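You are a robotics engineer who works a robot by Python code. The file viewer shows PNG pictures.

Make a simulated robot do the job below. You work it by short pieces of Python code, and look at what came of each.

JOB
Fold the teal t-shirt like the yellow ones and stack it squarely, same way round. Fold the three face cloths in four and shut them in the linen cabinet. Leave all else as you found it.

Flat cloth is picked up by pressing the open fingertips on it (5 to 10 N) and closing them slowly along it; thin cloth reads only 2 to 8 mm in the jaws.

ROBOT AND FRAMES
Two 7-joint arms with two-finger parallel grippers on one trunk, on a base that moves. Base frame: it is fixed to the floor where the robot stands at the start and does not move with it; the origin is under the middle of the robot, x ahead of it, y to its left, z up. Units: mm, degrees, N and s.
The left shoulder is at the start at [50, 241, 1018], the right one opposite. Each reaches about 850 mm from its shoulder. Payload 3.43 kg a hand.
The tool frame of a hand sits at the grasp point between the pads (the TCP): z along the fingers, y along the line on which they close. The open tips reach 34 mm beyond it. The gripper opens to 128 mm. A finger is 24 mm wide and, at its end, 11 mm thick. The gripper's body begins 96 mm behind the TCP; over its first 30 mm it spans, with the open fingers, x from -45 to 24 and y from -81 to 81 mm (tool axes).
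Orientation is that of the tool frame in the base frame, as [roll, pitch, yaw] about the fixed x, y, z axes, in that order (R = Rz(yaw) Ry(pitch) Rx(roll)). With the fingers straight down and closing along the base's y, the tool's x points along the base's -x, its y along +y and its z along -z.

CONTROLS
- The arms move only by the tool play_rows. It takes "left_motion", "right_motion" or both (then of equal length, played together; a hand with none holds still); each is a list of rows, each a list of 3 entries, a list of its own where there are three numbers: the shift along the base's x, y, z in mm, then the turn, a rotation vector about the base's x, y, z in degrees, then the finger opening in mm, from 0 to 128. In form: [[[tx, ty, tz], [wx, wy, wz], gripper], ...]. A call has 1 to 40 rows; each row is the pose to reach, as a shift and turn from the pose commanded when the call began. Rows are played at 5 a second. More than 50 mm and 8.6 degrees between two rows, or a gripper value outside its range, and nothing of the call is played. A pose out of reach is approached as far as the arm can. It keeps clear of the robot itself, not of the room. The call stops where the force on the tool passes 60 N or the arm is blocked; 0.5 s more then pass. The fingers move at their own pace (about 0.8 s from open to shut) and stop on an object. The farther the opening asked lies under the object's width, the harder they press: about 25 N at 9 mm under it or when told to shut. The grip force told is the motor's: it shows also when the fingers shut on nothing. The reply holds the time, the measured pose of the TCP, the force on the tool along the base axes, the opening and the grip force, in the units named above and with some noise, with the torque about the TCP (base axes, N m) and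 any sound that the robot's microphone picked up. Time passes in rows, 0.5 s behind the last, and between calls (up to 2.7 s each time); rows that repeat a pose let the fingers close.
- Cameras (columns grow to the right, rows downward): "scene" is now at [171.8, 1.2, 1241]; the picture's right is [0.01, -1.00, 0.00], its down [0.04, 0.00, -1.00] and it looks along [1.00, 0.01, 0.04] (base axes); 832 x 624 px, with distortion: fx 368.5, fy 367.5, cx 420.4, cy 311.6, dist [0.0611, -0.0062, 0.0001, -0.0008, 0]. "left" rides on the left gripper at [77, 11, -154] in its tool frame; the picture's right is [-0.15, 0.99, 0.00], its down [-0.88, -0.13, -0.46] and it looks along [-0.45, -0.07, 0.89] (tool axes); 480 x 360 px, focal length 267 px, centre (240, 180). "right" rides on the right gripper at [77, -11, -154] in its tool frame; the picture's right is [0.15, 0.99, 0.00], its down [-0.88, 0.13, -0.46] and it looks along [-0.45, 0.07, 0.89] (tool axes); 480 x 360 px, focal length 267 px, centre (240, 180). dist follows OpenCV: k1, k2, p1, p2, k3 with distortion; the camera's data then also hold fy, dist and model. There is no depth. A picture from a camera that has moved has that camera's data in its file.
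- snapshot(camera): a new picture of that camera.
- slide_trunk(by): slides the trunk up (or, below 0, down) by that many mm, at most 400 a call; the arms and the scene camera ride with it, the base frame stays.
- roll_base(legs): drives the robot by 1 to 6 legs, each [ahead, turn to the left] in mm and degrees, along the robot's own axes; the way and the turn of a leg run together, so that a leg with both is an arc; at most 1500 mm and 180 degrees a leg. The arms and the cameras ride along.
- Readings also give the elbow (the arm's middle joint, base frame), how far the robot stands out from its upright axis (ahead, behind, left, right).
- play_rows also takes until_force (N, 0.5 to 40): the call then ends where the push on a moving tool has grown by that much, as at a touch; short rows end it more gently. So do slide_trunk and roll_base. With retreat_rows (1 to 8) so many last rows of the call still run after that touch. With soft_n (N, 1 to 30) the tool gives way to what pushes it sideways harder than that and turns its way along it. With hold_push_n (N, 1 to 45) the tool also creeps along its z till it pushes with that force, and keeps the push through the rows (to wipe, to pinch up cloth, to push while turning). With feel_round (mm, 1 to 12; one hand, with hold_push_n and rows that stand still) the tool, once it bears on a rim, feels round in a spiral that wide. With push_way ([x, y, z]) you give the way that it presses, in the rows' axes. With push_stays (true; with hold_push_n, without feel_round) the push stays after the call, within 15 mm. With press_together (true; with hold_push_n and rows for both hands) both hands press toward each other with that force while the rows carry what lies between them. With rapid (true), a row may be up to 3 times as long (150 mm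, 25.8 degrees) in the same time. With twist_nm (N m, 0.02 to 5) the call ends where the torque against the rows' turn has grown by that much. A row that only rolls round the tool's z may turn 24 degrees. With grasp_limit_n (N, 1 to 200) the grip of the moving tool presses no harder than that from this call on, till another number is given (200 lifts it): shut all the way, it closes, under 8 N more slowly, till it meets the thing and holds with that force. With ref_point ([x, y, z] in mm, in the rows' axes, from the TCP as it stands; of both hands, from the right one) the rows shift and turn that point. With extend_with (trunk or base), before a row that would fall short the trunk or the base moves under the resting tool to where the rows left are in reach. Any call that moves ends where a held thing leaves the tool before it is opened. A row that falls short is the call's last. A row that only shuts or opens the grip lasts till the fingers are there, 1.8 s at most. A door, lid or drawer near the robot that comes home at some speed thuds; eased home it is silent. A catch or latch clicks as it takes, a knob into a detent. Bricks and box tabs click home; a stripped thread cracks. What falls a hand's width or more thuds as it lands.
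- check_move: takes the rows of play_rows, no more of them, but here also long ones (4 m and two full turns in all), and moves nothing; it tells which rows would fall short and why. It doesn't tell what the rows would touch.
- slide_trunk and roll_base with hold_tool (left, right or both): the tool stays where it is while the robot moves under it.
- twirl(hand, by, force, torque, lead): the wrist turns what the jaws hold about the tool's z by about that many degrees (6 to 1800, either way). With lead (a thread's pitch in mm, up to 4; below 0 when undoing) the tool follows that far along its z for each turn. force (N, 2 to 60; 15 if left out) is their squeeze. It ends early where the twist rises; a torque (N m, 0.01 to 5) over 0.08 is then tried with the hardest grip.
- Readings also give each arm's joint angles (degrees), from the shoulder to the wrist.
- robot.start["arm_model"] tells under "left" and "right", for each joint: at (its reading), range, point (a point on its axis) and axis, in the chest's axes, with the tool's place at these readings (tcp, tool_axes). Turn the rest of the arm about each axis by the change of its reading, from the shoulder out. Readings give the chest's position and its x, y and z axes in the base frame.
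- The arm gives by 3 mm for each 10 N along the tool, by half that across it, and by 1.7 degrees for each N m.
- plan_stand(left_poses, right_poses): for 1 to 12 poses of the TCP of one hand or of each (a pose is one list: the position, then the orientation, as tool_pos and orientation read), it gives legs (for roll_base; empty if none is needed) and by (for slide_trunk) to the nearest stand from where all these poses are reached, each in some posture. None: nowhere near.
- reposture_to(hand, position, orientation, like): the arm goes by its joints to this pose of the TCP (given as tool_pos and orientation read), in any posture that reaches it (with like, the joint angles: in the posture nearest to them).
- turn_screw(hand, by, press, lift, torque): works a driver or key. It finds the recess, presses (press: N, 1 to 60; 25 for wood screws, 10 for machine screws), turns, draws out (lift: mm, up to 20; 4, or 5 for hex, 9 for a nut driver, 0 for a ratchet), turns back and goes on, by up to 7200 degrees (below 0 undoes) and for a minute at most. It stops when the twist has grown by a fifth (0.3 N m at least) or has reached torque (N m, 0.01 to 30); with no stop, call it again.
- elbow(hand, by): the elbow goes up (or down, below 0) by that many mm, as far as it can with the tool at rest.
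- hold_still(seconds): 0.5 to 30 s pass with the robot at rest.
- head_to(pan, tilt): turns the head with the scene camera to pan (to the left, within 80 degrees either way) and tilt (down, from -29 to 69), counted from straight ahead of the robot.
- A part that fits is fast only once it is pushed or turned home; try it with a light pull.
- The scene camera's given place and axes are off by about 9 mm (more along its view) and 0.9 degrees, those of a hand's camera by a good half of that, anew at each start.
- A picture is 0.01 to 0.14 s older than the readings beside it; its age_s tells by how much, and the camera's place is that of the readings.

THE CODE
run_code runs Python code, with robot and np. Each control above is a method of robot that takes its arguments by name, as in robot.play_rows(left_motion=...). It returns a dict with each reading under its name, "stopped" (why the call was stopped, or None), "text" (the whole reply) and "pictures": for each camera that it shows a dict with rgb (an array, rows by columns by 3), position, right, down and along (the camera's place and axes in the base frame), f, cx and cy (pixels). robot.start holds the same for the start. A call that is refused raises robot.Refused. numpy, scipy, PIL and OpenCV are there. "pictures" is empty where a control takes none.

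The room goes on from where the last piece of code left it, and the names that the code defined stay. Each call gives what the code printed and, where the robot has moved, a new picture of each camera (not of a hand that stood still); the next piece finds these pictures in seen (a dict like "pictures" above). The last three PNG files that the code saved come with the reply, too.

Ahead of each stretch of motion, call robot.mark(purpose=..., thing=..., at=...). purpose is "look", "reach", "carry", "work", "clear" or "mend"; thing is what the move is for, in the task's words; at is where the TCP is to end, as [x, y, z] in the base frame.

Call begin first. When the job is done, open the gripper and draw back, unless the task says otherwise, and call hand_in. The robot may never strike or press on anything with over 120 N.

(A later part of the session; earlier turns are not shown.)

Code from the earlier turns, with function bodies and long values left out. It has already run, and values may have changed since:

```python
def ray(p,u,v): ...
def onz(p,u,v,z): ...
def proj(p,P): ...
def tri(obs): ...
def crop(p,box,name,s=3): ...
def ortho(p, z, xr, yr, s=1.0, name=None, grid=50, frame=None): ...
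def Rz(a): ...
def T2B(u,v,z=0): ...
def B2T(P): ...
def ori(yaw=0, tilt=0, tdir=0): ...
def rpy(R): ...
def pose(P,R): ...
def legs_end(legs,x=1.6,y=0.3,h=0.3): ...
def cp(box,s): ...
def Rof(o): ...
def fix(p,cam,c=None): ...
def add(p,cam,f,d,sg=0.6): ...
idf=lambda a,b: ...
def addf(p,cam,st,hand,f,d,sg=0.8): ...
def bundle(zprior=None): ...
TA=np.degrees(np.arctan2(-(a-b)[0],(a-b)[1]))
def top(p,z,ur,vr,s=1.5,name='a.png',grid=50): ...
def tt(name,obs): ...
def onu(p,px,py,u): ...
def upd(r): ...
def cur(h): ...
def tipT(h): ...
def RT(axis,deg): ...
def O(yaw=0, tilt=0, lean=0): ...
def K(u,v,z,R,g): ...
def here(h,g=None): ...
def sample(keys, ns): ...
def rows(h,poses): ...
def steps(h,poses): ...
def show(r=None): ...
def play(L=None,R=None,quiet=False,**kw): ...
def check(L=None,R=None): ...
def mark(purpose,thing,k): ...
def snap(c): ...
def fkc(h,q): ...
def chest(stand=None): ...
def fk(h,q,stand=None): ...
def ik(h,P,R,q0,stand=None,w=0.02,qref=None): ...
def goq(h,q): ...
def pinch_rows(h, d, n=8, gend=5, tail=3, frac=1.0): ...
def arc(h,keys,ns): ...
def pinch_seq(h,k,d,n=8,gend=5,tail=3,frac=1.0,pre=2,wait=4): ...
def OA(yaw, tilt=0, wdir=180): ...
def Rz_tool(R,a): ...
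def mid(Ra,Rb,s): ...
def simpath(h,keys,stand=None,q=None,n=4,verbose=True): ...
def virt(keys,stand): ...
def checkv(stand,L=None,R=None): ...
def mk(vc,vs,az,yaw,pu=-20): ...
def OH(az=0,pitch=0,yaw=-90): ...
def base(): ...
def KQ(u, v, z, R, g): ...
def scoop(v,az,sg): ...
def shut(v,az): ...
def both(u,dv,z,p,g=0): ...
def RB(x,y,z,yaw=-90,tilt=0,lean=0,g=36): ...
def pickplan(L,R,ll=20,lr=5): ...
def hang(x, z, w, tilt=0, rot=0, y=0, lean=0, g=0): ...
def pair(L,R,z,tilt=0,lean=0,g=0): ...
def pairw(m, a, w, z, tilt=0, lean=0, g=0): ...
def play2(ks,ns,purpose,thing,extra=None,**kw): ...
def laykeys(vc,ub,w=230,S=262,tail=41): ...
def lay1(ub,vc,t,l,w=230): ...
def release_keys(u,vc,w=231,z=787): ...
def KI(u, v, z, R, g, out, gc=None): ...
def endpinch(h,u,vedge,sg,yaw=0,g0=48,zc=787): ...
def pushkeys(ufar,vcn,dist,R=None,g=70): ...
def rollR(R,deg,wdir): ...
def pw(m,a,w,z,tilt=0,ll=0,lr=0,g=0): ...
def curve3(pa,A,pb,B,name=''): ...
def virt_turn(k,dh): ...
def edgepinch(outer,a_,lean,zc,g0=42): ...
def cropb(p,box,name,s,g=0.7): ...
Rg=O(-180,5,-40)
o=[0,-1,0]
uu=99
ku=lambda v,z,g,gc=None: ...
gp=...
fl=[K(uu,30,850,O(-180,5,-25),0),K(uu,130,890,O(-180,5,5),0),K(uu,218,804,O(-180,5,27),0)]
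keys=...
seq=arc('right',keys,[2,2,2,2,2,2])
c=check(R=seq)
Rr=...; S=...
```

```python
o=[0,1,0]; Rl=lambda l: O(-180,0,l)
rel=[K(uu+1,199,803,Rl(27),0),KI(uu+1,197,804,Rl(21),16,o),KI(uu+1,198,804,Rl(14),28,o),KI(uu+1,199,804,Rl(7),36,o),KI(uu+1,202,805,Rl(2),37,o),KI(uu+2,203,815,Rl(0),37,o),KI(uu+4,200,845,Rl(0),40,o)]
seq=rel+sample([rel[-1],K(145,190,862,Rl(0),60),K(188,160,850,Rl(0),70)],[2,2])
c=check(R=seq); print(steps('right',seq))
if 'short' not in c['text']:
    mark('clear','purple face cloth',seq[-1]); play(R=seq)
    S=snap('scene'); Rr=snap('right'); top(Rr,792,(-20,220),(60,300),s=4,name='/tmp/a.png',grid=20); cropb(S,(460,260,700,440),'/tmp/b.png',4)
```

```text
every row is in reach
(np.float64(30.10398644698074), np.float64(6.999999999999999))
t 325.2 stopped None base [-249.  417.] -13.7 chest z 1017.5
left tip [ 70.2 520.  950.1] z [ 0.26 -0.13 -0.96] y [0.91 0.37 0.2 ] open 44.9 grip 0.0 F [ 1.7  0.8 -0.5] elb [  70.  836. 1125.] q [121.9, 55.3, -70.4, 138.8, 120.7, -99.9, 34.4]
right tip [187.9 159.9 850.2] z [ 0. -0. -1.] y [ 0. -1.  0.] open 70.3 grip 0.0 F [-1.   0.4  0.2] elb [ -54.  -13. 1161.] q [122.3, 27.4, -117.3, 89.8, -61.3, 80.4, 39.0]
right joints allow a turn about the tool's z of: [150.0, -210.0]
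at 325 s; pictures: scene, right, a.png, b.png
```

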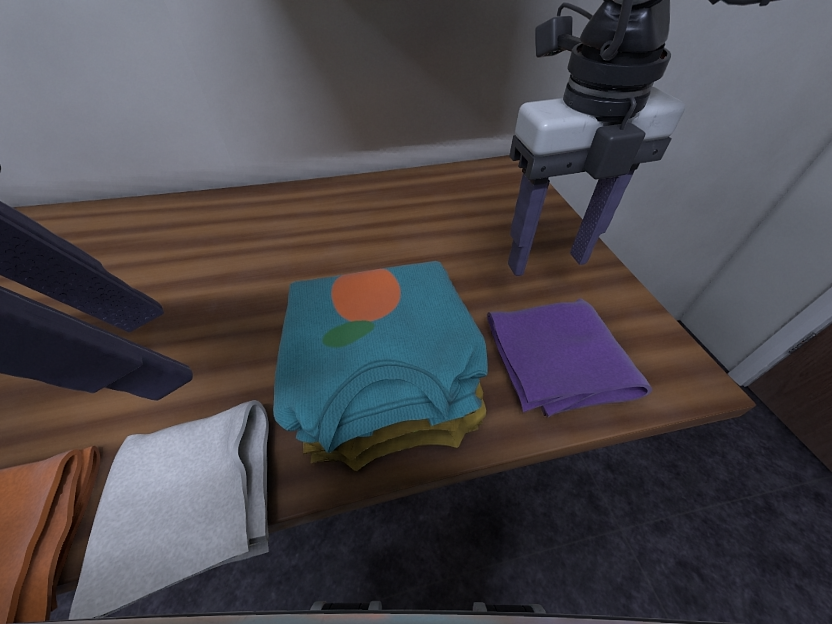

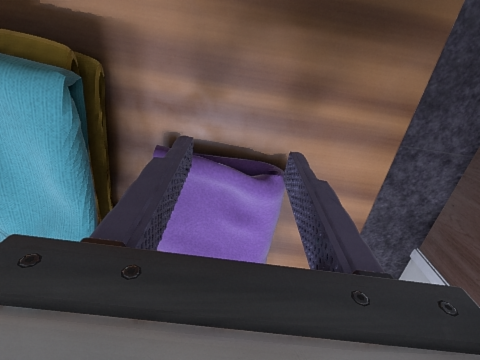

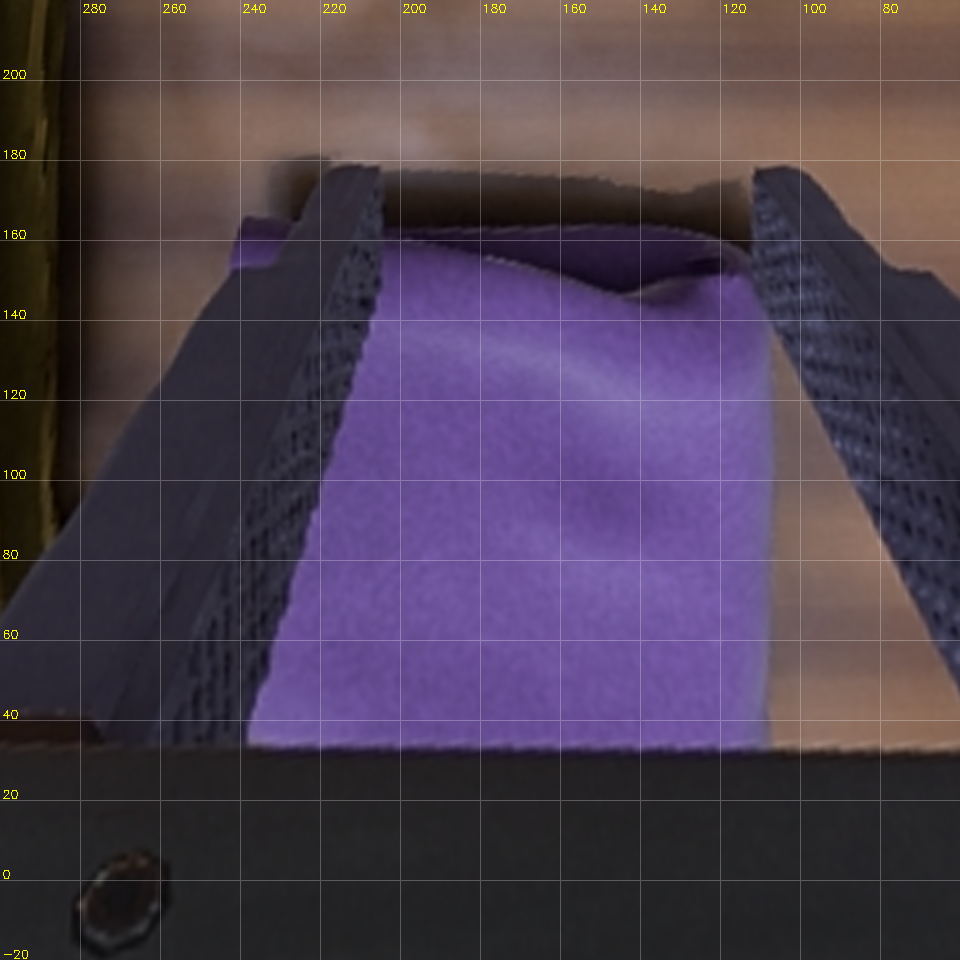

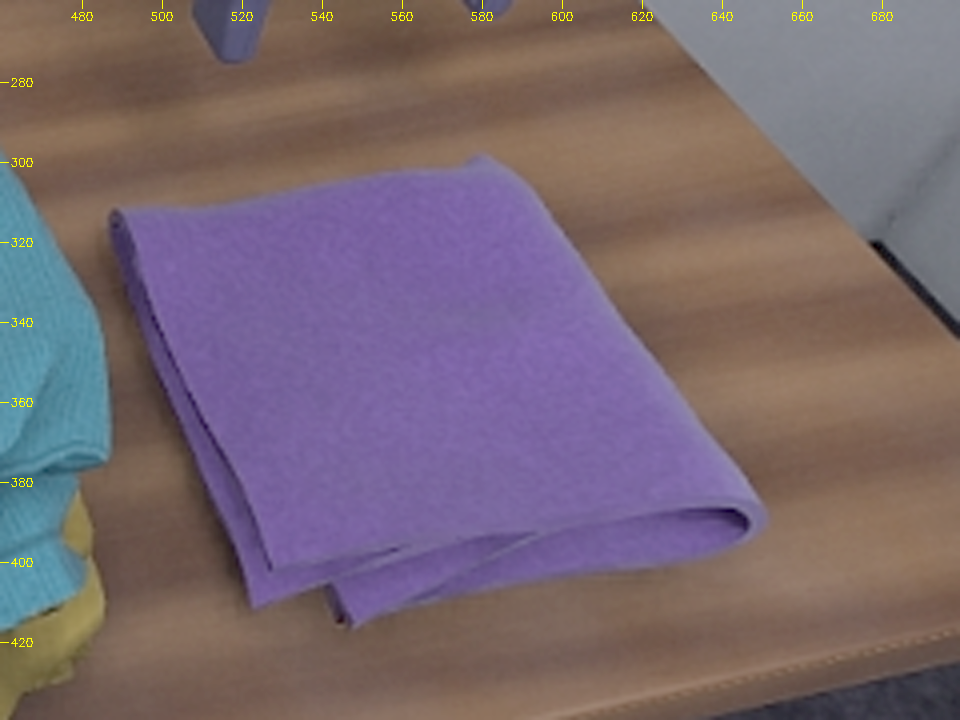

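```python
top(S,784,(-20,220),(60,300),s=4,name='/tmp/a.png',grid=20); top(S,794,(-20,220),(60,300),s=4,name='/tmp/b.png',grid=20)
for n,px,z in (('top outer near',(527.5,401.5),798),('top inner near',(522.7,411),790),('bottom upper near',(548.5,416),787),('bottom near',(544.5,415),782),('top far',(488.5,312),800),('spine near',(651,388),792)):
    print(n,B2T(onz(S,*px,z)).round(0))
tt('far left top',[(S,488,312.5),(Rr,156,146)])
```

```text
top outer near [ 45. 237. 798.]
top inner near [ 39. 243. 790.]
bottom upper near [ 29. 218. 787.]
bottom near [ 33. 220. 782.]
top far [169. 233. 800.]
spine near [ 32. 101. 792.]
far left top [167.7 235.7 801.6] [1.0, 1.0]
at 325 s; pictures: a.png, b.png
```

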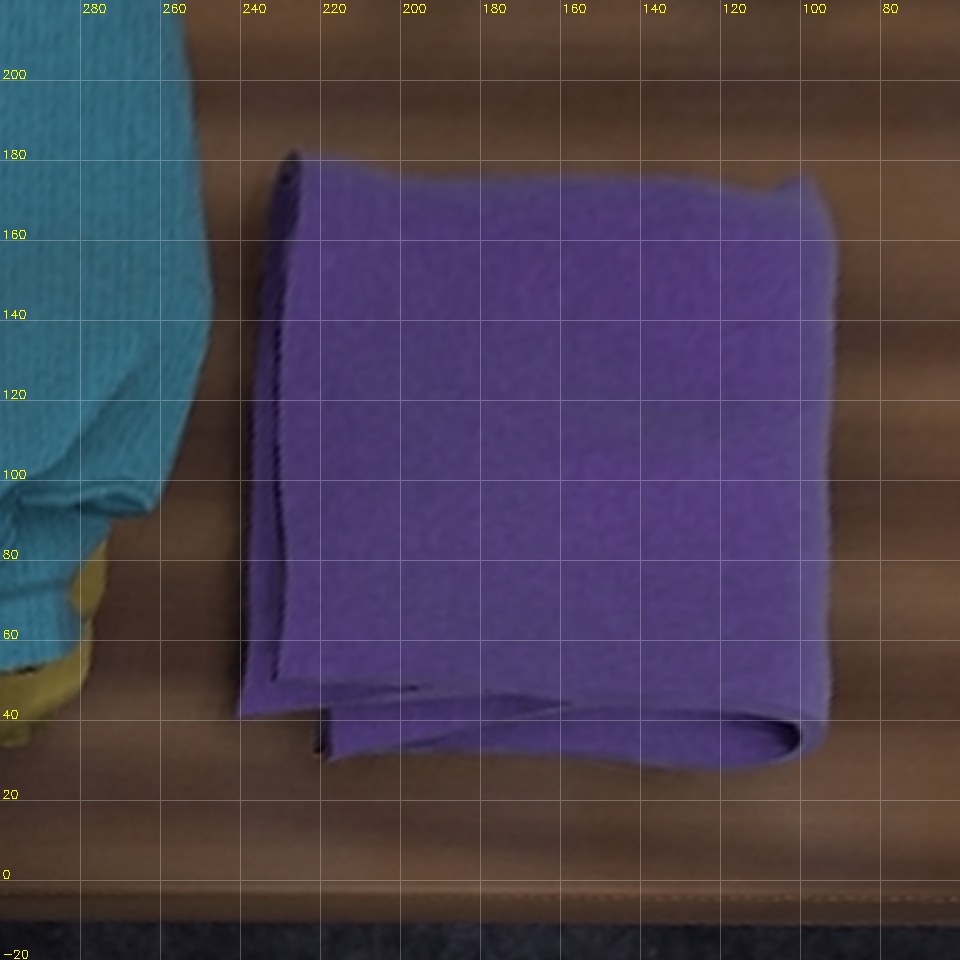

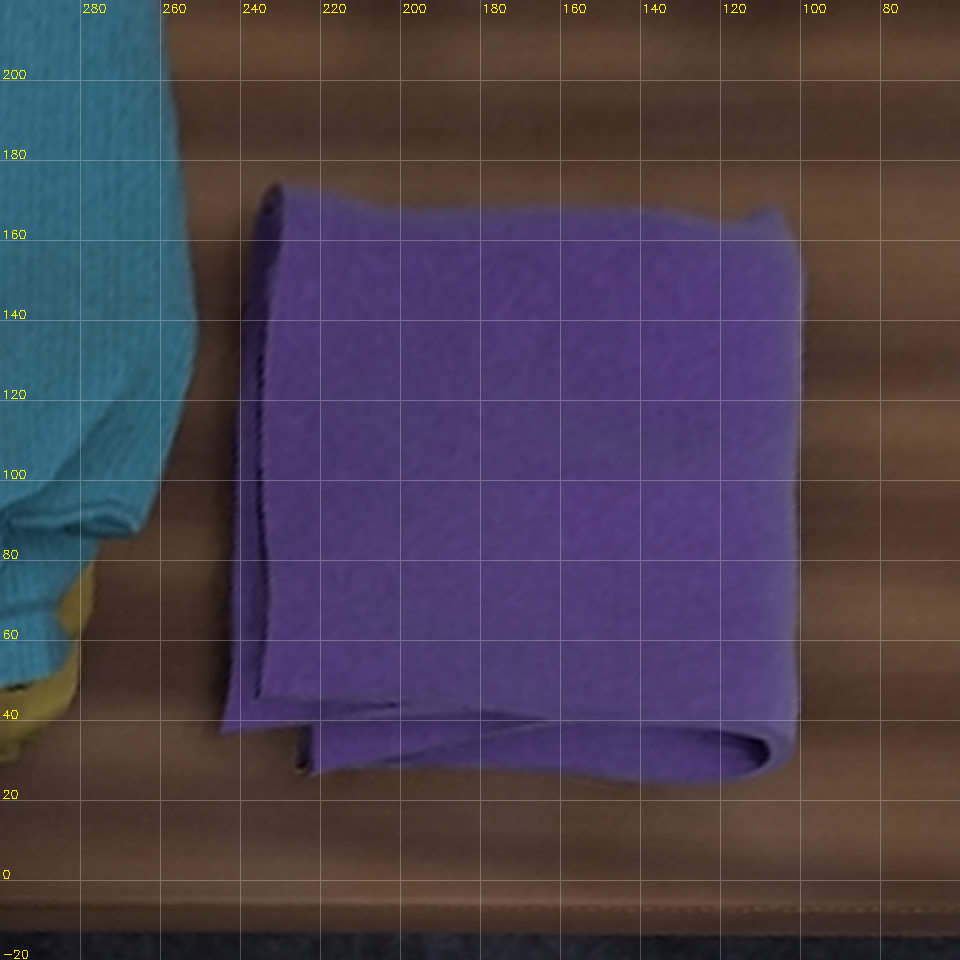

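```python
R0=Rl(0)
keys=[K(189,165,783,R0,70),K(161+11-63,153,783,R0,70),K(161+22-63,153,792,R0,66),K(122,165,835,R0,30),K(75,225,838,Rl(-10),0)]
seq=arc('right',keys,[3,8,1,2,3])
c=check(R=seq); print(steps('right',seq))
if 'short' not in c['text']:
    mark('carry','purple face cloth',keys[1]); play(R=seq)
    S=snap('scene'); Rr=snap('right'); top(Rr,790,(-60,160),(60,300),s=4,name='/tmp/a.png',grid=20); top(S,790,(-60,160),(60,300),s=4,name='/tmp/b.png',grid=20)
```

```text
every row is in reach
(np.float64(33.59375998982698), np.float64(3.3333333333333344))
t 329.0 stopped None base [-249.  417.] -13.7 chest z 1018.6
left tip [ 70.4 519.8 949.9] z [ 0.26 -0.13 -0.96] y [0.91 0.37 0.19] open 44.9 grip 0.1 F [ 2.1 -0.3 -1.1] elb [  70.  836. 1125.] q [121.7, 55.4, -70.5, 138.9, 120.6, -99.8, 34.5]
right tip [ 74.7 225.2 837.7] z [ 0.    0.17 -0.99] y [-0.   -0.99 -0.17] open 0.0 grip 17.6 F [-0.7 -0.3 -0.6] elb [-103.  -57. 1163.] q [126.7, 39.0, -115.1, 118.7, -59.6, 68.9, 55.0]
right joints allow a turn about the tool's z of: [140.0, -230.0]
at 329 s; pictures: scene, right, a.png, b.png
```

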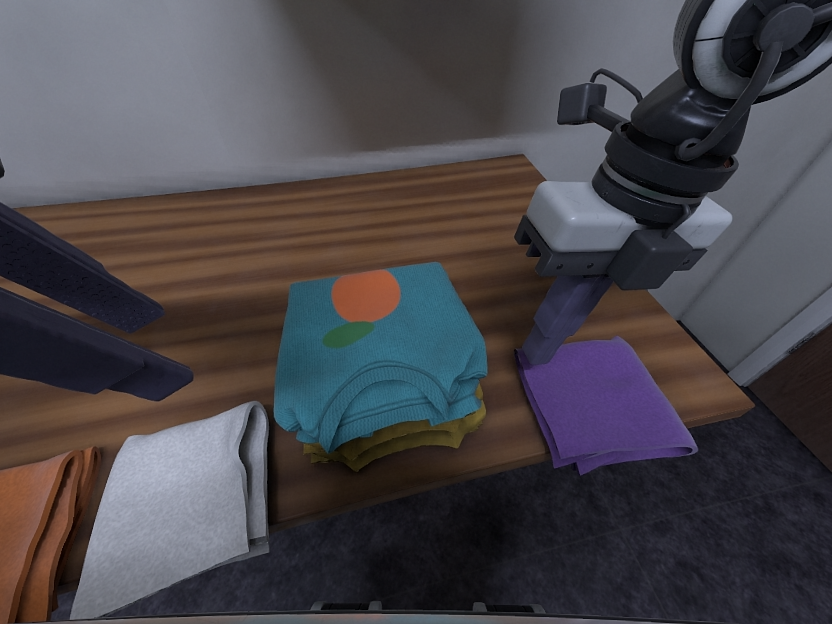

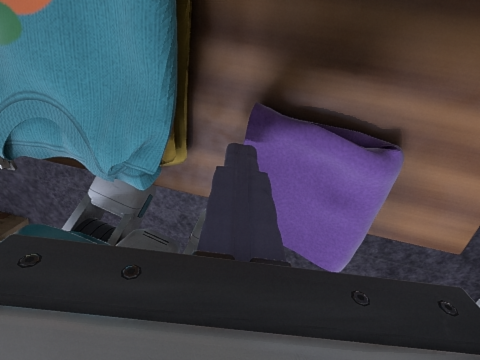

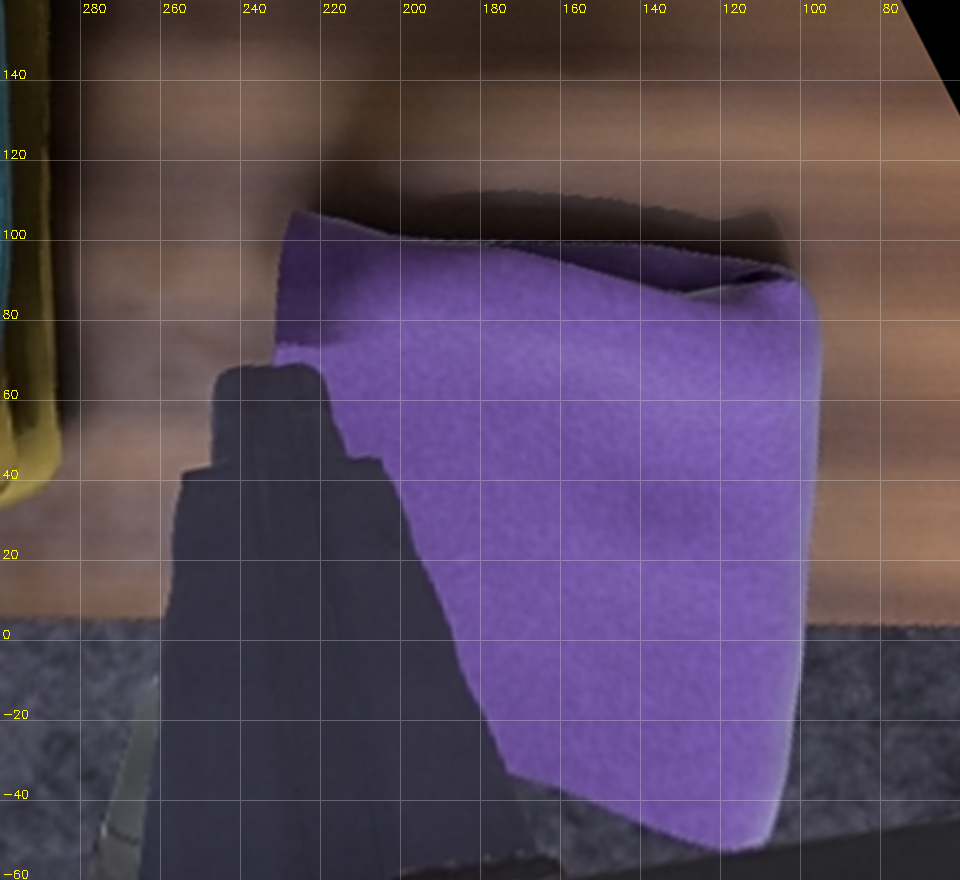

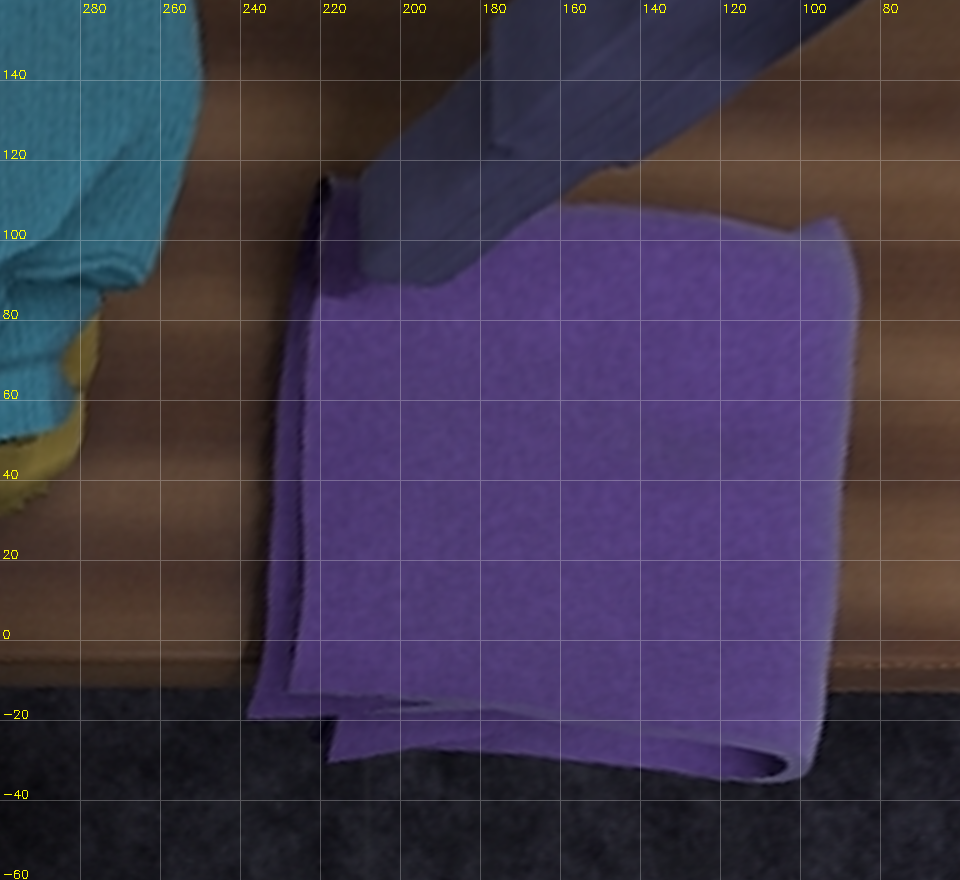

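```python
Rn=Rl(-2)
keys=[K(52,249,815,Rl(-6),0),K(50,249,785.5,Rn,0),K(49,225,786.5,Rn,0),K(49,236,792,Rn,0),K(45,236,830,Rl(-5),0),K(20,205,890,O(-180,15,-8),20)]
seq=arc('right',keys,[2,2,4,1,1,2])
c=check(R=seq); print(steps('right',seq))
if 'short' not in c['text']:
    mark('work','purple face cloth',keys[2]); play(R=seq)
    S=snap('scene'); Rr=snap('right'); top(S,790,(-60,160),(60,300),s=4,name='/tmp/b.png',grid=20)
```

```text
every row is in reach
(np.float64(40.16463618873275), np.float64(7.6476881253975515))
t 332.1 stopped None base [-249.  417.] -13.7 chest z 1018.1
left tip [ 70.2 519.9 950. ] z [ 0.26 -0.13 -0.96] y [0.91 0.37 0.2 ] open 44.9 grip 0.1 F [ 0.3  2.  -1. ] elb [  70.  836. 1125.] q [121.8, 55.4, -70.5, 138.9, 120.7, -99.8, 34.4]
right tip [ 20.7 204.8 890.1] z [ 0.26  0.14 -0.96] y [-0.   -0.99 -0.14] open 19.9 grip 0.0 F [ 1.2  0.1 -1.6] elb [-198.  -92. 1175.] q [143.8, 53.4, -112.8, 139.5, -63.7, 69.1, 67.0]
right joints allow a turn about the tool's z of: [120.0, -240.0]
at 332 s; pictures: scene, right, b.png
```

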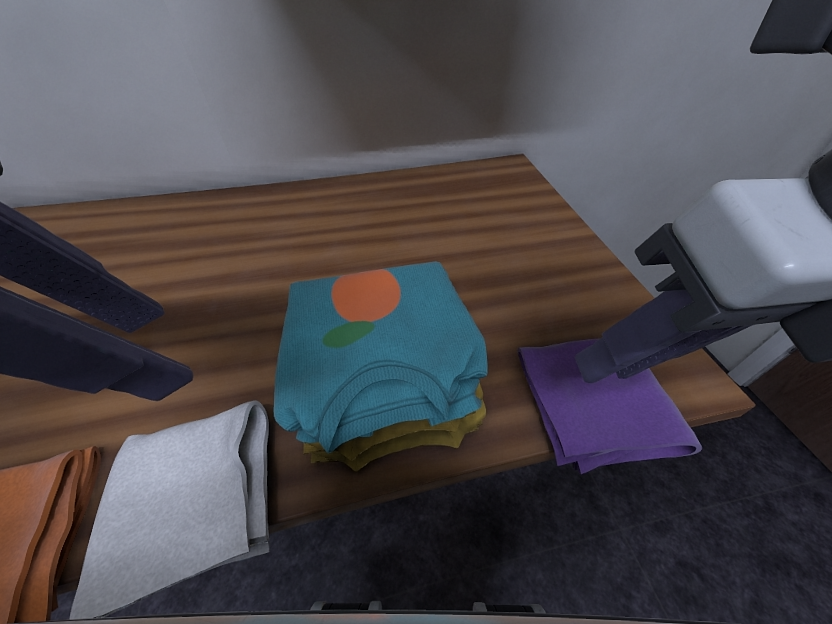

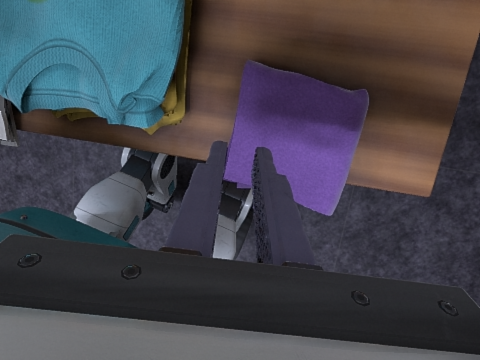

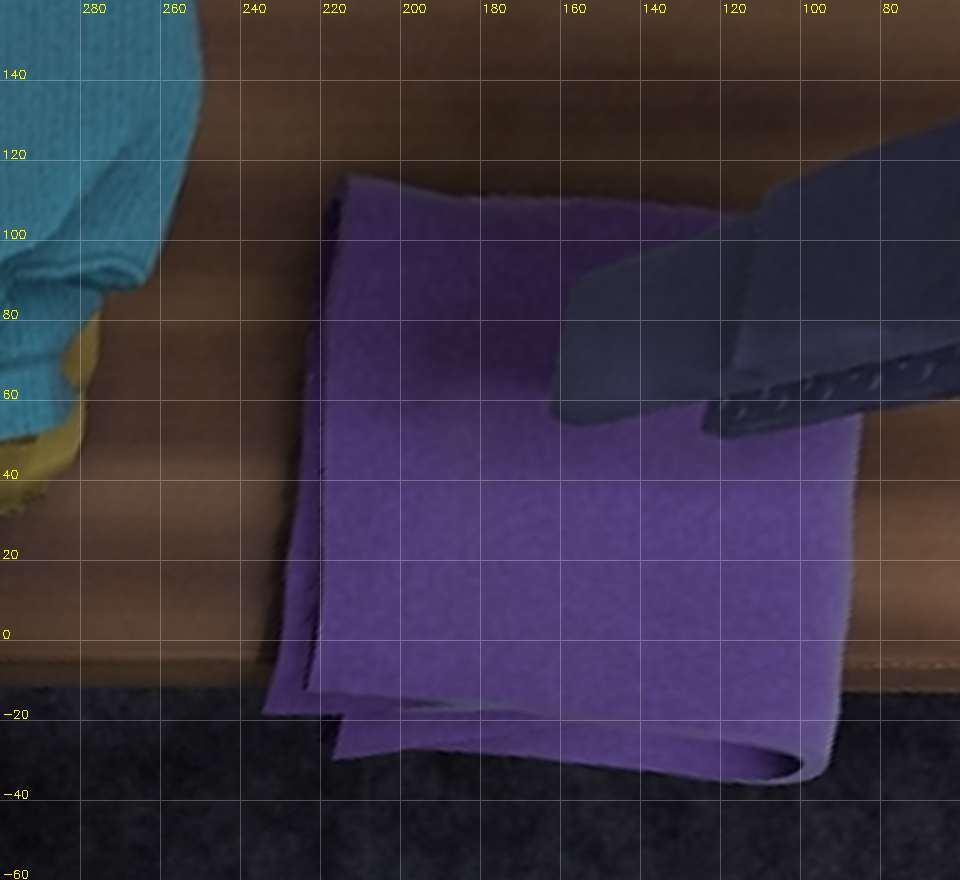

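```python
HING=np.array([356.,66.]); HB=np.array([313.,423.])
def hpos(th,H=None,B=None):
    H=HING if H is None else H; B=HB if B is None else B
    c,s=np.cos(np.radians(th)),np.sin(np.radians(th)); d=B-H
    return H+np.array([c*d[0]-s*d[1],s*d[0]+c*d[1]])
def KH(th,az,z=1215,g=0,deep=14,pitch=0,yaw=-180):
    R=RT('z',az)@O(yaw,90-pitch); p=hpos(th); d=Rz(-TA)@R[:,2]
    return K(p[0]+d[0]*deep,p[1]+d[1]*deep,z+d[2]*deep,R,g)
def OL(az,pitch,yaw=-90): return RT('z',az)@O(yaw,90-pitch)
def short(t): 
    import re
    return re.sub(r'; with extend_with[^)]*','',t).replace('would fall short','short')[:330]
def ride(h,stand):
    c,C=chest(stand); c0,C0=chest(); M=C@C0.T; k=here(h); return (c+M@(k[0]-c0),M@k[1],k[2])
for stand in ((-430,400,0,1018),(-470,400,0,1018),(-470,400,0,1100),(-510,400,0,1100),(-470,450,0,1100)):
    for a0,a1 in ((15,60),(0,90)):
        kr=[K(60,250,1100,OL(10,25,-180),50),KH(0,a0,g=50,deep=-50),KH(0,a0)]+[KH(t,a0+(a1-a0)*t/90) for t in (22,45,68,90)]
        print(stand,a0,a1,short(checkv(stand,None,kr)))
```

```text
(-430, 400, 0, 1018) 15 60 every row is in reach
(-430, 400, 0, 1018) 0 90 every row is in reach
(-470, 400, 0, 1018) 15 60 every row is in reach
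(-470, 400, 0, 1018) 0 90 right hand short: row 7 (row 7: joint 6 at its end (1 is at the shoulder); short by 4.0 mm and 1.0 degrees; the last pose is in reach with the trunk moved by 50.0 mm)
(-470, 400, 0, 1100) 15 60 every row is in reach
(-470, 400, 0, 1100) 0 90 right hand short: row 6, 7 (row 6: joint 3, 5 at its end (1 is at the shoulder); short by 78.0 mm and 12.0 degrees; another posture of the arm reaches the last pose)
(-510, 400, 0, 1100) 15 60 every row is in reach
(-510, 400, 0, 1100) 0 90 right hand short: row 7 (row 7: joint 6 at its end (1 is at the shoulder); short by 10.0 mm and 2.0 degrees; no clear posture reaches the last pose from here; it does with the base 100.0 mm ahead and 0.0 to the left; it does with the tool turned by [0.0, 0.0, -15.0] degrees about the base axes)
(-470, 450, 0, 1100) 15 60 every row is in reach
(-470, 450, 0, 1100) 0 90 right hand short: row 6, 7 (row 6: joint 3, 5 at its end (1 is at the shoulder); short by 122.0 mm and 21.0 degrees; no clear posture reaches the last pose from here; it does with the base 100.0 mm ahead and 0.0 to the left; it does with the tool turned by [19.0, -10.0, -21.0] degrees about the base axes)
at 332 s; pictures: scene
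```

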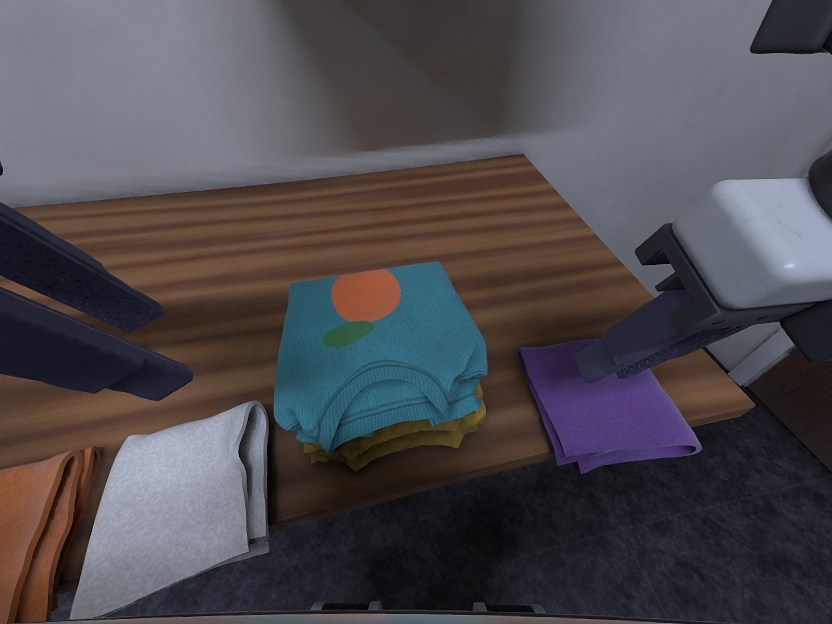

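```python
def Lpath(v,az,p,yaw,vt=370):
    return [K(-70,v+25,830,OL(az,p+10,yaw),50),K(-4,v,785,OL(az,p,yaw),40),K(0,v-10,950,OL(az,p-10,yaw),0),K(250,vt+40,1250,OL(az,0,yaw),0),K(470,vt,1260,OL(az,5,yaw),0),K(405,vt,1170,OL(az,p,yaw),0)]
for stand in ((-400,400,0,1018),(-430,400,0,1018),(-470,400,0,1018),(-430,400,0,1100),(-470,400,0,1100),(-430,350,0,1018)):
    for az,p in ((-20,20),(-20,35),(-30,20)):
        print(stand,az,p,'| white',short(checkv(stand,Lpath(572,az,p,-90),None))[:150],'| orange',short(checkv(stand,Lpath(720,az,p,-90),None))[:150])
```

```text
(-400, 400, 0, 1018) -20 20 | white left hand short: row 1, 2, 3, 4, 5, 6 (row 1: joint 4 at its end (1 is at the shoulder); short by 126.0 mm and 61.0 degrees; another posture of the ar | orange left hand short: row 1, 2, 3, 4, 5, 6 (row 1: joint 4 at its end (1 is at the shoulder); short by 200.0 mm and 62.0 degrees; another posture of the ar
(-400, 400, 0, 1018) -20 35 | white left hand short: row 1, 2, 3, 4, 5, 6 (row 1: joint 4 at its end (1 is at the shoulder); short by 115.0 mm and 51.0 degrees; the last pose is in reach | orange left hand short: row 1, 2, 3, 4, 5, 6 (row 1: joint 4 at its end (1 is at the shoulder); short by 189.0 mm and 52.0 degrees; the last pose is in reach
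(-400, 400, 0, 1018) -30 20 | white left hand short: row 1, 2, 3, 4, 5, 6 (row 1: joint 4 at its end (1 is at the shoulder); short by 127.0 mm and 67.0 degrees; another posture of the ar | orange left hand short: row 1, 2, 3, 4, 5, 6 (row 1: joint 4 at its end (1 is at the shoulder); short by 204.0 mm and 68.0 degrees; another posture of the ar
(-430, 400, 0, 1018) -20 20 | white left hand short: row 1, 2, 3, 4, 5, 6 (row 1: joint 4 at its end (1 is at the shoulder); short by 131.0 mm and 60.0 degrees; the last pose is in reach | orange left hand short: row 1, 2, 3, 4, 5, 6 (row 1: joint 4 at its end (1 is at the shoulder); short by 203.0 mm and 61.0 degrees; the last pose is in reach
(-430, 400, 0, 1018) -20 35 | white left hand short: row 1, 2, 3, 4, 5, 6 (row 1: joint 4 at its end (1 is at the shoulder); short by 121.0 mm and 50.0 degrees; no clear posture reaches  | orange left hand short: row 1, 2, 3, 4, 5, 6 (row 1: joint 4 at its end (1 is at the shoulder); short by 191.0 mm and 51.0 degrees; no clear posture reaches 
(-430, 400, 0, 1018) -30 20 | white left hand short: row 1, 2, 3, 4, 5, 6 (row 1: joint 4 at its end (1 is at the shoulder); short by 134.0 mm and 66.0 degrees; the last pose is in reach | orange left hand short: row 1, 2, 3, 4, 5, 6 (row 1: joint 4 at its end (1 is at the shoulder); short by 206.0 mm and 67.0 degrees; the last pose is in reach
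(-470, 400, 0, 1018) -20 20 | white left hand short: row 1, 2, 3, 4, 5, 6 (row 1: joint 4 at its end (1 is at the shoulder); short by 145.0 mm and 59.0 degrees; no clear posture reaches  | orange left hand short: row 1, 2, 3, 4, 5, 6 (row 1: joint 4 at its end (1 is at the shoulder); short by 211.0 mm and 60.0 degrees; no clear posture reaches 
(-470, 400, 0, 1018) -20 35 | white left hand short: row 1, 2, 3, 4, 5, 6 (row 1: joint 4 at its end (1 is at the shoulder); short by 133.0 mm and 48.0 degrees; no clear posture reaches  | orange left hand short: row 1, 2, 3, 4, 5, 6 (row 1: joint 4 at its end (1 is at the shoulder); short by 195.0 mm and 50.0 degrees; no clear posture reaches 
(-470, 400, 0, 1018) -30 20 | white left hand short: row 1, 2, 3, 4, 5, 6 (row 1: joint 4 at its end (1 is at the shoulder); short by 148.0 mm and 65.0 degrees; no clear posture reaches  | orange left hand short: row 1, 2, 3, 4, 5, 6 (row 1: joint 4 at its end (1 is at the shoulder); short by 216.0 mm and 66.0 degrees; no clear posture reaches 
(-430, 400, 0, 1100) -20 20 | white left hand short: row 1, 2, 3, 4, 5, 6 (row 1: joint 4 at its end (1 is at the shoulder); short by 205.0 mm and 62.0 degrees; another posture of the ar | orange left hand short: row 1, 2, 3, 4, 5, 6 (row 1: joint 4 at its end (1 is at the shoulder); short by 260.0 mm and 63.0 degrees; another posture of the ar
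(-430, 400, 0, 1100) -20 35 | white left hand short: row 1, 2, 3, 4, 5, 6 (row 1: joint 4 at its end (1 is at the shoulder); short by 194.0 mm and 53.0 degrees; the last pose is in reach | orange left hand short: row 1, 2, 3, 4, 5, 6 (row 1: joint 4 at its end (1 is at the shoulder); short by 248.0 mm and 54.0 degrees; the last pose is in reach
(-430, 400, 0, 1100) -30 20 | white left hand short: row 1, 2, 3, 4, 5, 6 (row 1: joint 4 at its end (1 is at the shoulder); short by 207.0 mm and 69.0 degrees; another posture of the ar | orange left hand short: row 1, 2, 3, 4, 5, 6 (row 1: joint 4 at its end (1 is at the shoulder); short by 264.0 mm and 69.0 degrees; another posture of the ar
(-470, 400, 0, 1100) -20 20 | white left hand short: row 1, 2, 3, 4, 5, 6 (row 1: joint 4 at its end (1 is at the shoulder); short by 215.0 mm and 62.0 degrees; no clear posture reaches  | orange left hand short: row 1, 2, 3, 4, 5, 6 (row 1: joint 4 at its end (1 is at the shoulder); short by 267.0 mm and 62.0 degrees; no clear posture reaches 
(-470, 400, 0, 1100) -20 35 | white left hand short: row 1, 2, 3, 4, 5, 6 (row 1: joint 4 at its end (1 is at the shoulder); short by 202.0 mm and 52.0 degrees; no clear posture reaches  | orange left hand short: row 1, 2, 3, 4, 5, 6 (row 1: joint 4 at its end (1 is at the shoulder); short by 254.0 mm and 53.0 degrees; no clear posture reaches 
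(-470, 400, 0, 1100) -30 20 | white left hand short: row 1, 2, 3, 4, 5, 6 (row 1: joint 4 at its end (1 is at the shoulder); short by 217.0 mm and 68.0 degrees; no clear posture reaches  | orange left hand short: row 1, 2, 3, 4, 5, 6 (row 1: joint 4 at its end (1 is at the shoulder); short by 271.0 mm and 68.0 degrees; no clear posture reaches 
(-430, 350, 0, 1018) -20 20 | white left hand short: row 1, 2, 3, 4, 5, 6 (row 1: joint 4 at its end (1 is at the shoulder); short by 146.0 mm and 60.0 degrees; the last pose is in reach | orange left hand short: row 1, 2, 3, 4, 5, 6 (row 1: joint 4 at its end (1 is at the shoulder); short by 240.0 mm and 61.0 degrees; the last pose is in reach
(-430, 350, 0, 1018) -20 35 | white left hand short: row 1, 2, 3, 4, 5, 6 (row 1: joint 4 at its end (1 is at the shoulder); short by 136.0 mm and 51.0 degrees; the last pose is in reach | orange left hand short: row 1, 2, 3, 4, 5, 6 (row 1: joint 4 at its end (1 is at the shoulder); short by 225.0 mm and 51.0 degrees; the last pose is in reach
(-430, 350, 0, 1018) -30 20 | white left hand short: row 1, 2, 3, 4, 5, 6 (row 1: joint 4 at its end (1 is at the shoulder); short by 150.0 mm and 66.0 degrees; the last pose is in reach | orange left hand short: row 1, 2, 3, 4, 5, 6 (row 1: joint 4 at its end (1 is at the shoulder); short by 242.0 mm and 67.0 degrees; the last pose is in reach
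at 332 s; pictures: scene
```

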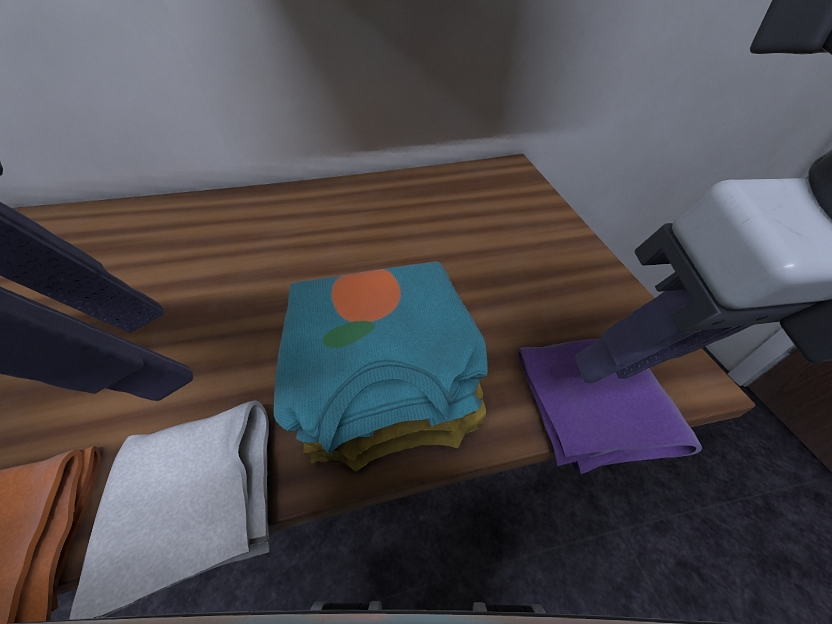

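```python
def Lpath(v,az,p,yaw,vt=370):
    return [K(30,v+10,1020,OL(az,50,yaw),50),K(-20,v+10,880,OL(az,p+10,yaw),50),K(-45,v+15,800,OL(az,p,yaw),50),K(-4,v,785,OL(az,p,yaw),40),K(10,v-10,950,OL(az,p-10,yaw),0),K(250,vt+40,1230,OL(az,0,yaw),0),K(470,vt,1260,OL(az,5,yaw),0),K(405,vt,1170,OL(az,p,yaw),0)]
for stand in ((-400,400,0,1200),(-430,400,0,1200),(-470,400,0,1200),(-430,400,0,1150)):
    for az,p in ((-20,20),(-20,35),(-35,20)):
        print(stand,az,p,'| white',short(checkv(stand,Lpath(572,az,p,-90),None))[:120],'| orange',short(checkv(stand,Lpath(720,az,p,-90),None))[:120])
simpath('left',Lpath(572,-20,20,-90),(-430,400,0,1200))
```

```text
(-400, 400, 0, 1200) -20 20 | white left hand short: row 1, 2, 3, 4, 5, 6 (row 1: joint 4 at its end (1 is at the shoulder); short by 118.0 mm and 39.0 degr | orange left hand short: row 1 (row 1: joint 4 at its end (1 is at the shoulder); short by 168.0 mm and 42.0 degrees; another po
(-400, 400, 0, 1200) -20 35 | white left hand short: row 1, 2, 3, 4, 5, 6 (row 1: joint 4 at its end (1 is at the shoulder); short by 118.0 mm and 39.0 degr | orange left hand short: row 1, 6 (row 1: joint 4 at its end (1 is at the shoulder); short by 168.0 mm and 42.0 degrees; another
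(-400, 400, 0, 1200) -35 20 | white left hand short: row 1, 2, 3, 7 (row 1: joint 4 at its end (1 is at the shoulder); short by 120.0 mm and 48.0 degrees; a | orange left hand short: row 1, 3, 4, 7 (row 1: joint 4 at its end (1 is at the shoulder); short by 161.0 mm and 48.0 degrees; a
(-430, 400, 0, 1200) -20 20 | white left hand short: row 2, 3, 4, 5, 6, 7 (row 2: joint 4 at its end (1 is at the shoulder); short by 130.0 mm and 17.0 degr | orange left hand short: row 7 (row 7: the arm is stretched; short by 20.0 mm and 0.0 degrees; another posture of the arm reache
(-430, 400, 0, 1200) -20 35 | white left hand short: row 2, 3, 5, 6, 7, 8 (row 2: joint 4 at its end (1 is at the shoulder); short by 95.0 mm and 4.0 degree | orange left hand short: row 7, 8 (row 7: the arm is stretched; short by 20.0 mm and 0.0 degrees; the last pose is in reach with
(-430, 400, 0, 1200) -35 20 | white left hand short: row 7, 8 (row 7: joint 3 at its end (1 is at the shoulder); short by 34.0 mm and 1.0 degrees; another p | orange left hand short: row 3, 4, 5, 6, 7, 8 (row 3: joint 3, 7 at its end (1 is at the shoulder); short by 80.0 mm and 9.0 deg
(-470, 400, 0, 1200) -20 20 | white left hand short: row 7, 8 (row 7: the arm is stretched; short by 61.0 mm and 1.0 degrees; no clear posture reaches the l | orange left hand short: row 7, 8 (row 7: the arm is stretched; short by 64.0 mm and 1.0 degrees; no clear posture reaches the l
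(-470, 400, 0, 1200) -20 35 | white left hand short: row 7, 8 (row 7: the arm is stretched; short by 61.0 mm and 1.0 degrees; no clear posture reaches the l | orange left hand short: row 7, 8 (row 7: the arm is stretched; short by 62.0 mm and 1.0 degrees; no clear posture reaches the l
(-470, 400, 0, 1200) -35 20 | white left hand short: row 7, 8 (row 7: the arm is stretched; short by 73.0 mm and 2.0 degrees; no clear posture reaches the l | orange left hand short: row 3, 4, 5, 6, 7, 8 (row 3: joint 3, 7 at its end (1 is at the shoulder); short by 90.0 mm and 10.0 de
(-430, 400, 0, 1150) -20 20 | white left hand short: row 2, 3, 4, 5, 6, 7, 8 (row 2: joint 4 at its end (1 is at the shoulder); short by 126.0 mm and 17.0 d | orange left hand short: row 3, 7, 8 (row 3: joint 3 at its end (1 is at the shoulder); short by 52.0 mm and 6.0 degrees; anothe
(-430, 400, 0, 1150) -20 35 | white left hand short: row 2, 3, 4, 5, 6, 7, 8 (row 2: joint 4 at its end (1 is at the shoulder); short by 100.0 mm and 4.0 de | orange left hand short: row 7, 8 (row 7: the arm is stretched; short by 28.0 mm and 1.0 degrees; the last pose is in reach with
(-430, 400, 0, 1150) -35 20 | white left hand short: row 2, 3, 7, 8 (row 2: joint 4 at its end (1 is at the shoulder); short by 80.0 mm and 10.0 degrees; an | orange left hand short: row 3, 4, 5, 6, 7, 8 (row 3: joint 3, 7 at its end (1 is at the shoulder); short by 44.0 mm and 5.0 deg
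left [   9.  589. 1046.] [ 95.  68. -89. 140.  63. -69. -32.] 2.5 elb [-244.  920. 1213.] wr [-133.  641. 1227.]
left [-48. 592. 897.] [ 36.  74. -88. 143. -26. -53.  -1.] 22.7 elb [-319.  934. 1116.] wr [-240.  662. 1015.]
left [-75. 598. 812.] [ 21.  66. -94. 123. -66. -55.  25.] 0.0 elb [-329.  916. 1064.] wr [-283.  674.  892.]
left [-34. 583. 797.] [ 25.  60. -92. 117. -60. -52.  23.] 0.0 elb [-309.  900. 1044.] wr [-242.  659.  877.]
left [-21. 573. 956.] [ 32.  70. -87. 140. -53. -56.  13.] 0.0 elb [-315.  927. 1096.] wr [-240.  653.  997.]
left [ 218.  422. 1230.] [ 80.  29. -73. 105.   5. -55. -17.] 0.0 elb [-104.  777. 1159.] wr [  -4.  502. 1230.]
left [ 438.  382. 1263.] [ 96. -13. -62.   8.  62. -13. -88.] 17.5 elb [ -85.  552. 1239.] wr [ 200.  466. 1278.]
left [ 375.  381. 1182.] [ 88.   2. -69.  44.  42. -39. -58.] 4.0 elb [ -70.  632. 1199.] wr [ 167.  457. 1262.]
at 332 s; pictures: scene
```

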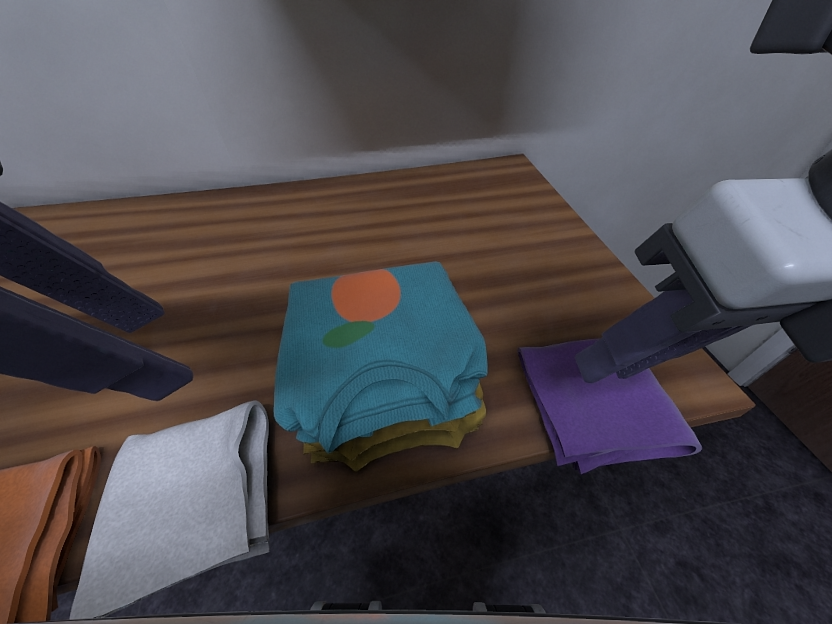

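```python
def Ltrip(v,az,p,vt,first=False,uin=445):
    s=np.tan(np.radians(-az))
    pre=[K(90,590,1020,OH(-20,55),50)] if first else []
    vm=max(v,330)
    return pre+[K(60,vm,930,OH(az,40),50),K(-15,v+20*s,840,OH(az,p+8),50),K(-40,v+36*s,797,OH(az,p),50),K(-4,v,785,OH(az,p),40),K(20,v+0.1*(vt-v),880,OH(az,p-5),0),K(150,(vm+vt)/2+20,1100,OH(az,5),0),K(280,vt+60*s,1225,OH(az,0),0),K(uin,vt,1235,OH(az,5),0),K(400,vt,1170,OH(az,p),0),K(330,vt+40,1195,OH(az,p),40),K(170,vt+150,1080,OH(az,30),50)]
for stand in ((-410,400,0,1200),(-410,370,0,1200),(-410,400,-8,1200),(-430,380,-8,1200),(-440,400,-14,1200)):
    for azp in (-30,-45):
        t1=Ltrip(572,-20,20,350,True); t2=Ltrip(720,-20,20,350); t3=Ltrip(160,azp,20,230)
        print(stand,azp,[short(checkv(stand,x,None))[:130] for x in (t1+t2,t1+t3)])
```

```text
(-410, 400, 0, 1200) -30 ['every row is in reach', 'left hand short: row 20, 21 (row 20: the arm is stretched; short by 30.0 mm and 1.0 degrees; another posture of the arm reaches th']
(-410, 400, 0, 1200) -45 ['every row is in reach', 'left hand short: row 20, 21 (row 20: the arm is stretched; short by 44.0 mm and 1.0 degrees; another posture of the arm reaches th']
(-410, 370, 0, 1200) -30 ['every row is in reach', 'left hand short: row 20 (row 20: the arm is stretched; short by 20.0 mm and 1.0 degrees; another posture of the arm reaches the la']
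(-410, 370, 0, 1200) -45 ['every row is in reach', 'left hand short: row 20, 21 (row 20: the arm is stretched; short by 34.0 mm and 1.0 degrees; another posture of the arm reaches th']
(-410, 400, -8, 1200) -30 ['left hand short: row 2, 3, 4 (row 2: joint 4 at its end (1 is at the shoulder); short by 23.0 mm and 3.0 degrees; another posture ', 'left hand short: row 2, 3, 4 (row 2: joint 4 at its end (1 is at the shoulder); short by 23.0 mm and 3.0 degrees; another posture ']
(-410, 400, -8, 1200) -45 ['left hand short: row 2, 3, 4 (row 2: joint 4 at its end (1 is at the shoulder); short by 23.0 mm and 3.0 degrees; another posture ', 'left hand short: row 2, 3, 4, 20 (row 2: joint 4 at its end (1 is at the shoulder); short by 23.0 mm and 3.0 degrees; another post']
(-430, 380, -8, 1200) -30 ['left hand short: row 19, 20, 21, 22, 23 (row 19: joint 2, 5 at its end (1 is at the shoulder); short by 160.0 mm and 4.0 degrees; ', 'left hand short: row 20 (row 20: the arm is stretched; short by 8.0 mm and 0.0 degrees; another posture of the arm reaches the las']
(-430, 380, -8, 1200) -45 ['left hand short: row 19, 20, 21, 22, 23 (row 19: joint 2, 5 at its end (1 is at the shoulder); short by 160.0 mm and 4.0 degrees; ', 'left hand short: row 20, 21 (row 20: the arm is stretched; short by 22.0 mm and 1.0 degrees; another posture of the arm reaches th']
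(-440, 400, -14, 1200) -30 ['every row is in reach', 'every row is in reach']
(-440, 400, -14, 1200) -45 ['every row is in reach', 'left hand short: row 20 (row 20: the arm is stretched; short by 13.0 mm and 0.0 degrees; another posture of the arm reaches the la']
at 332 s; pictures: scene
```

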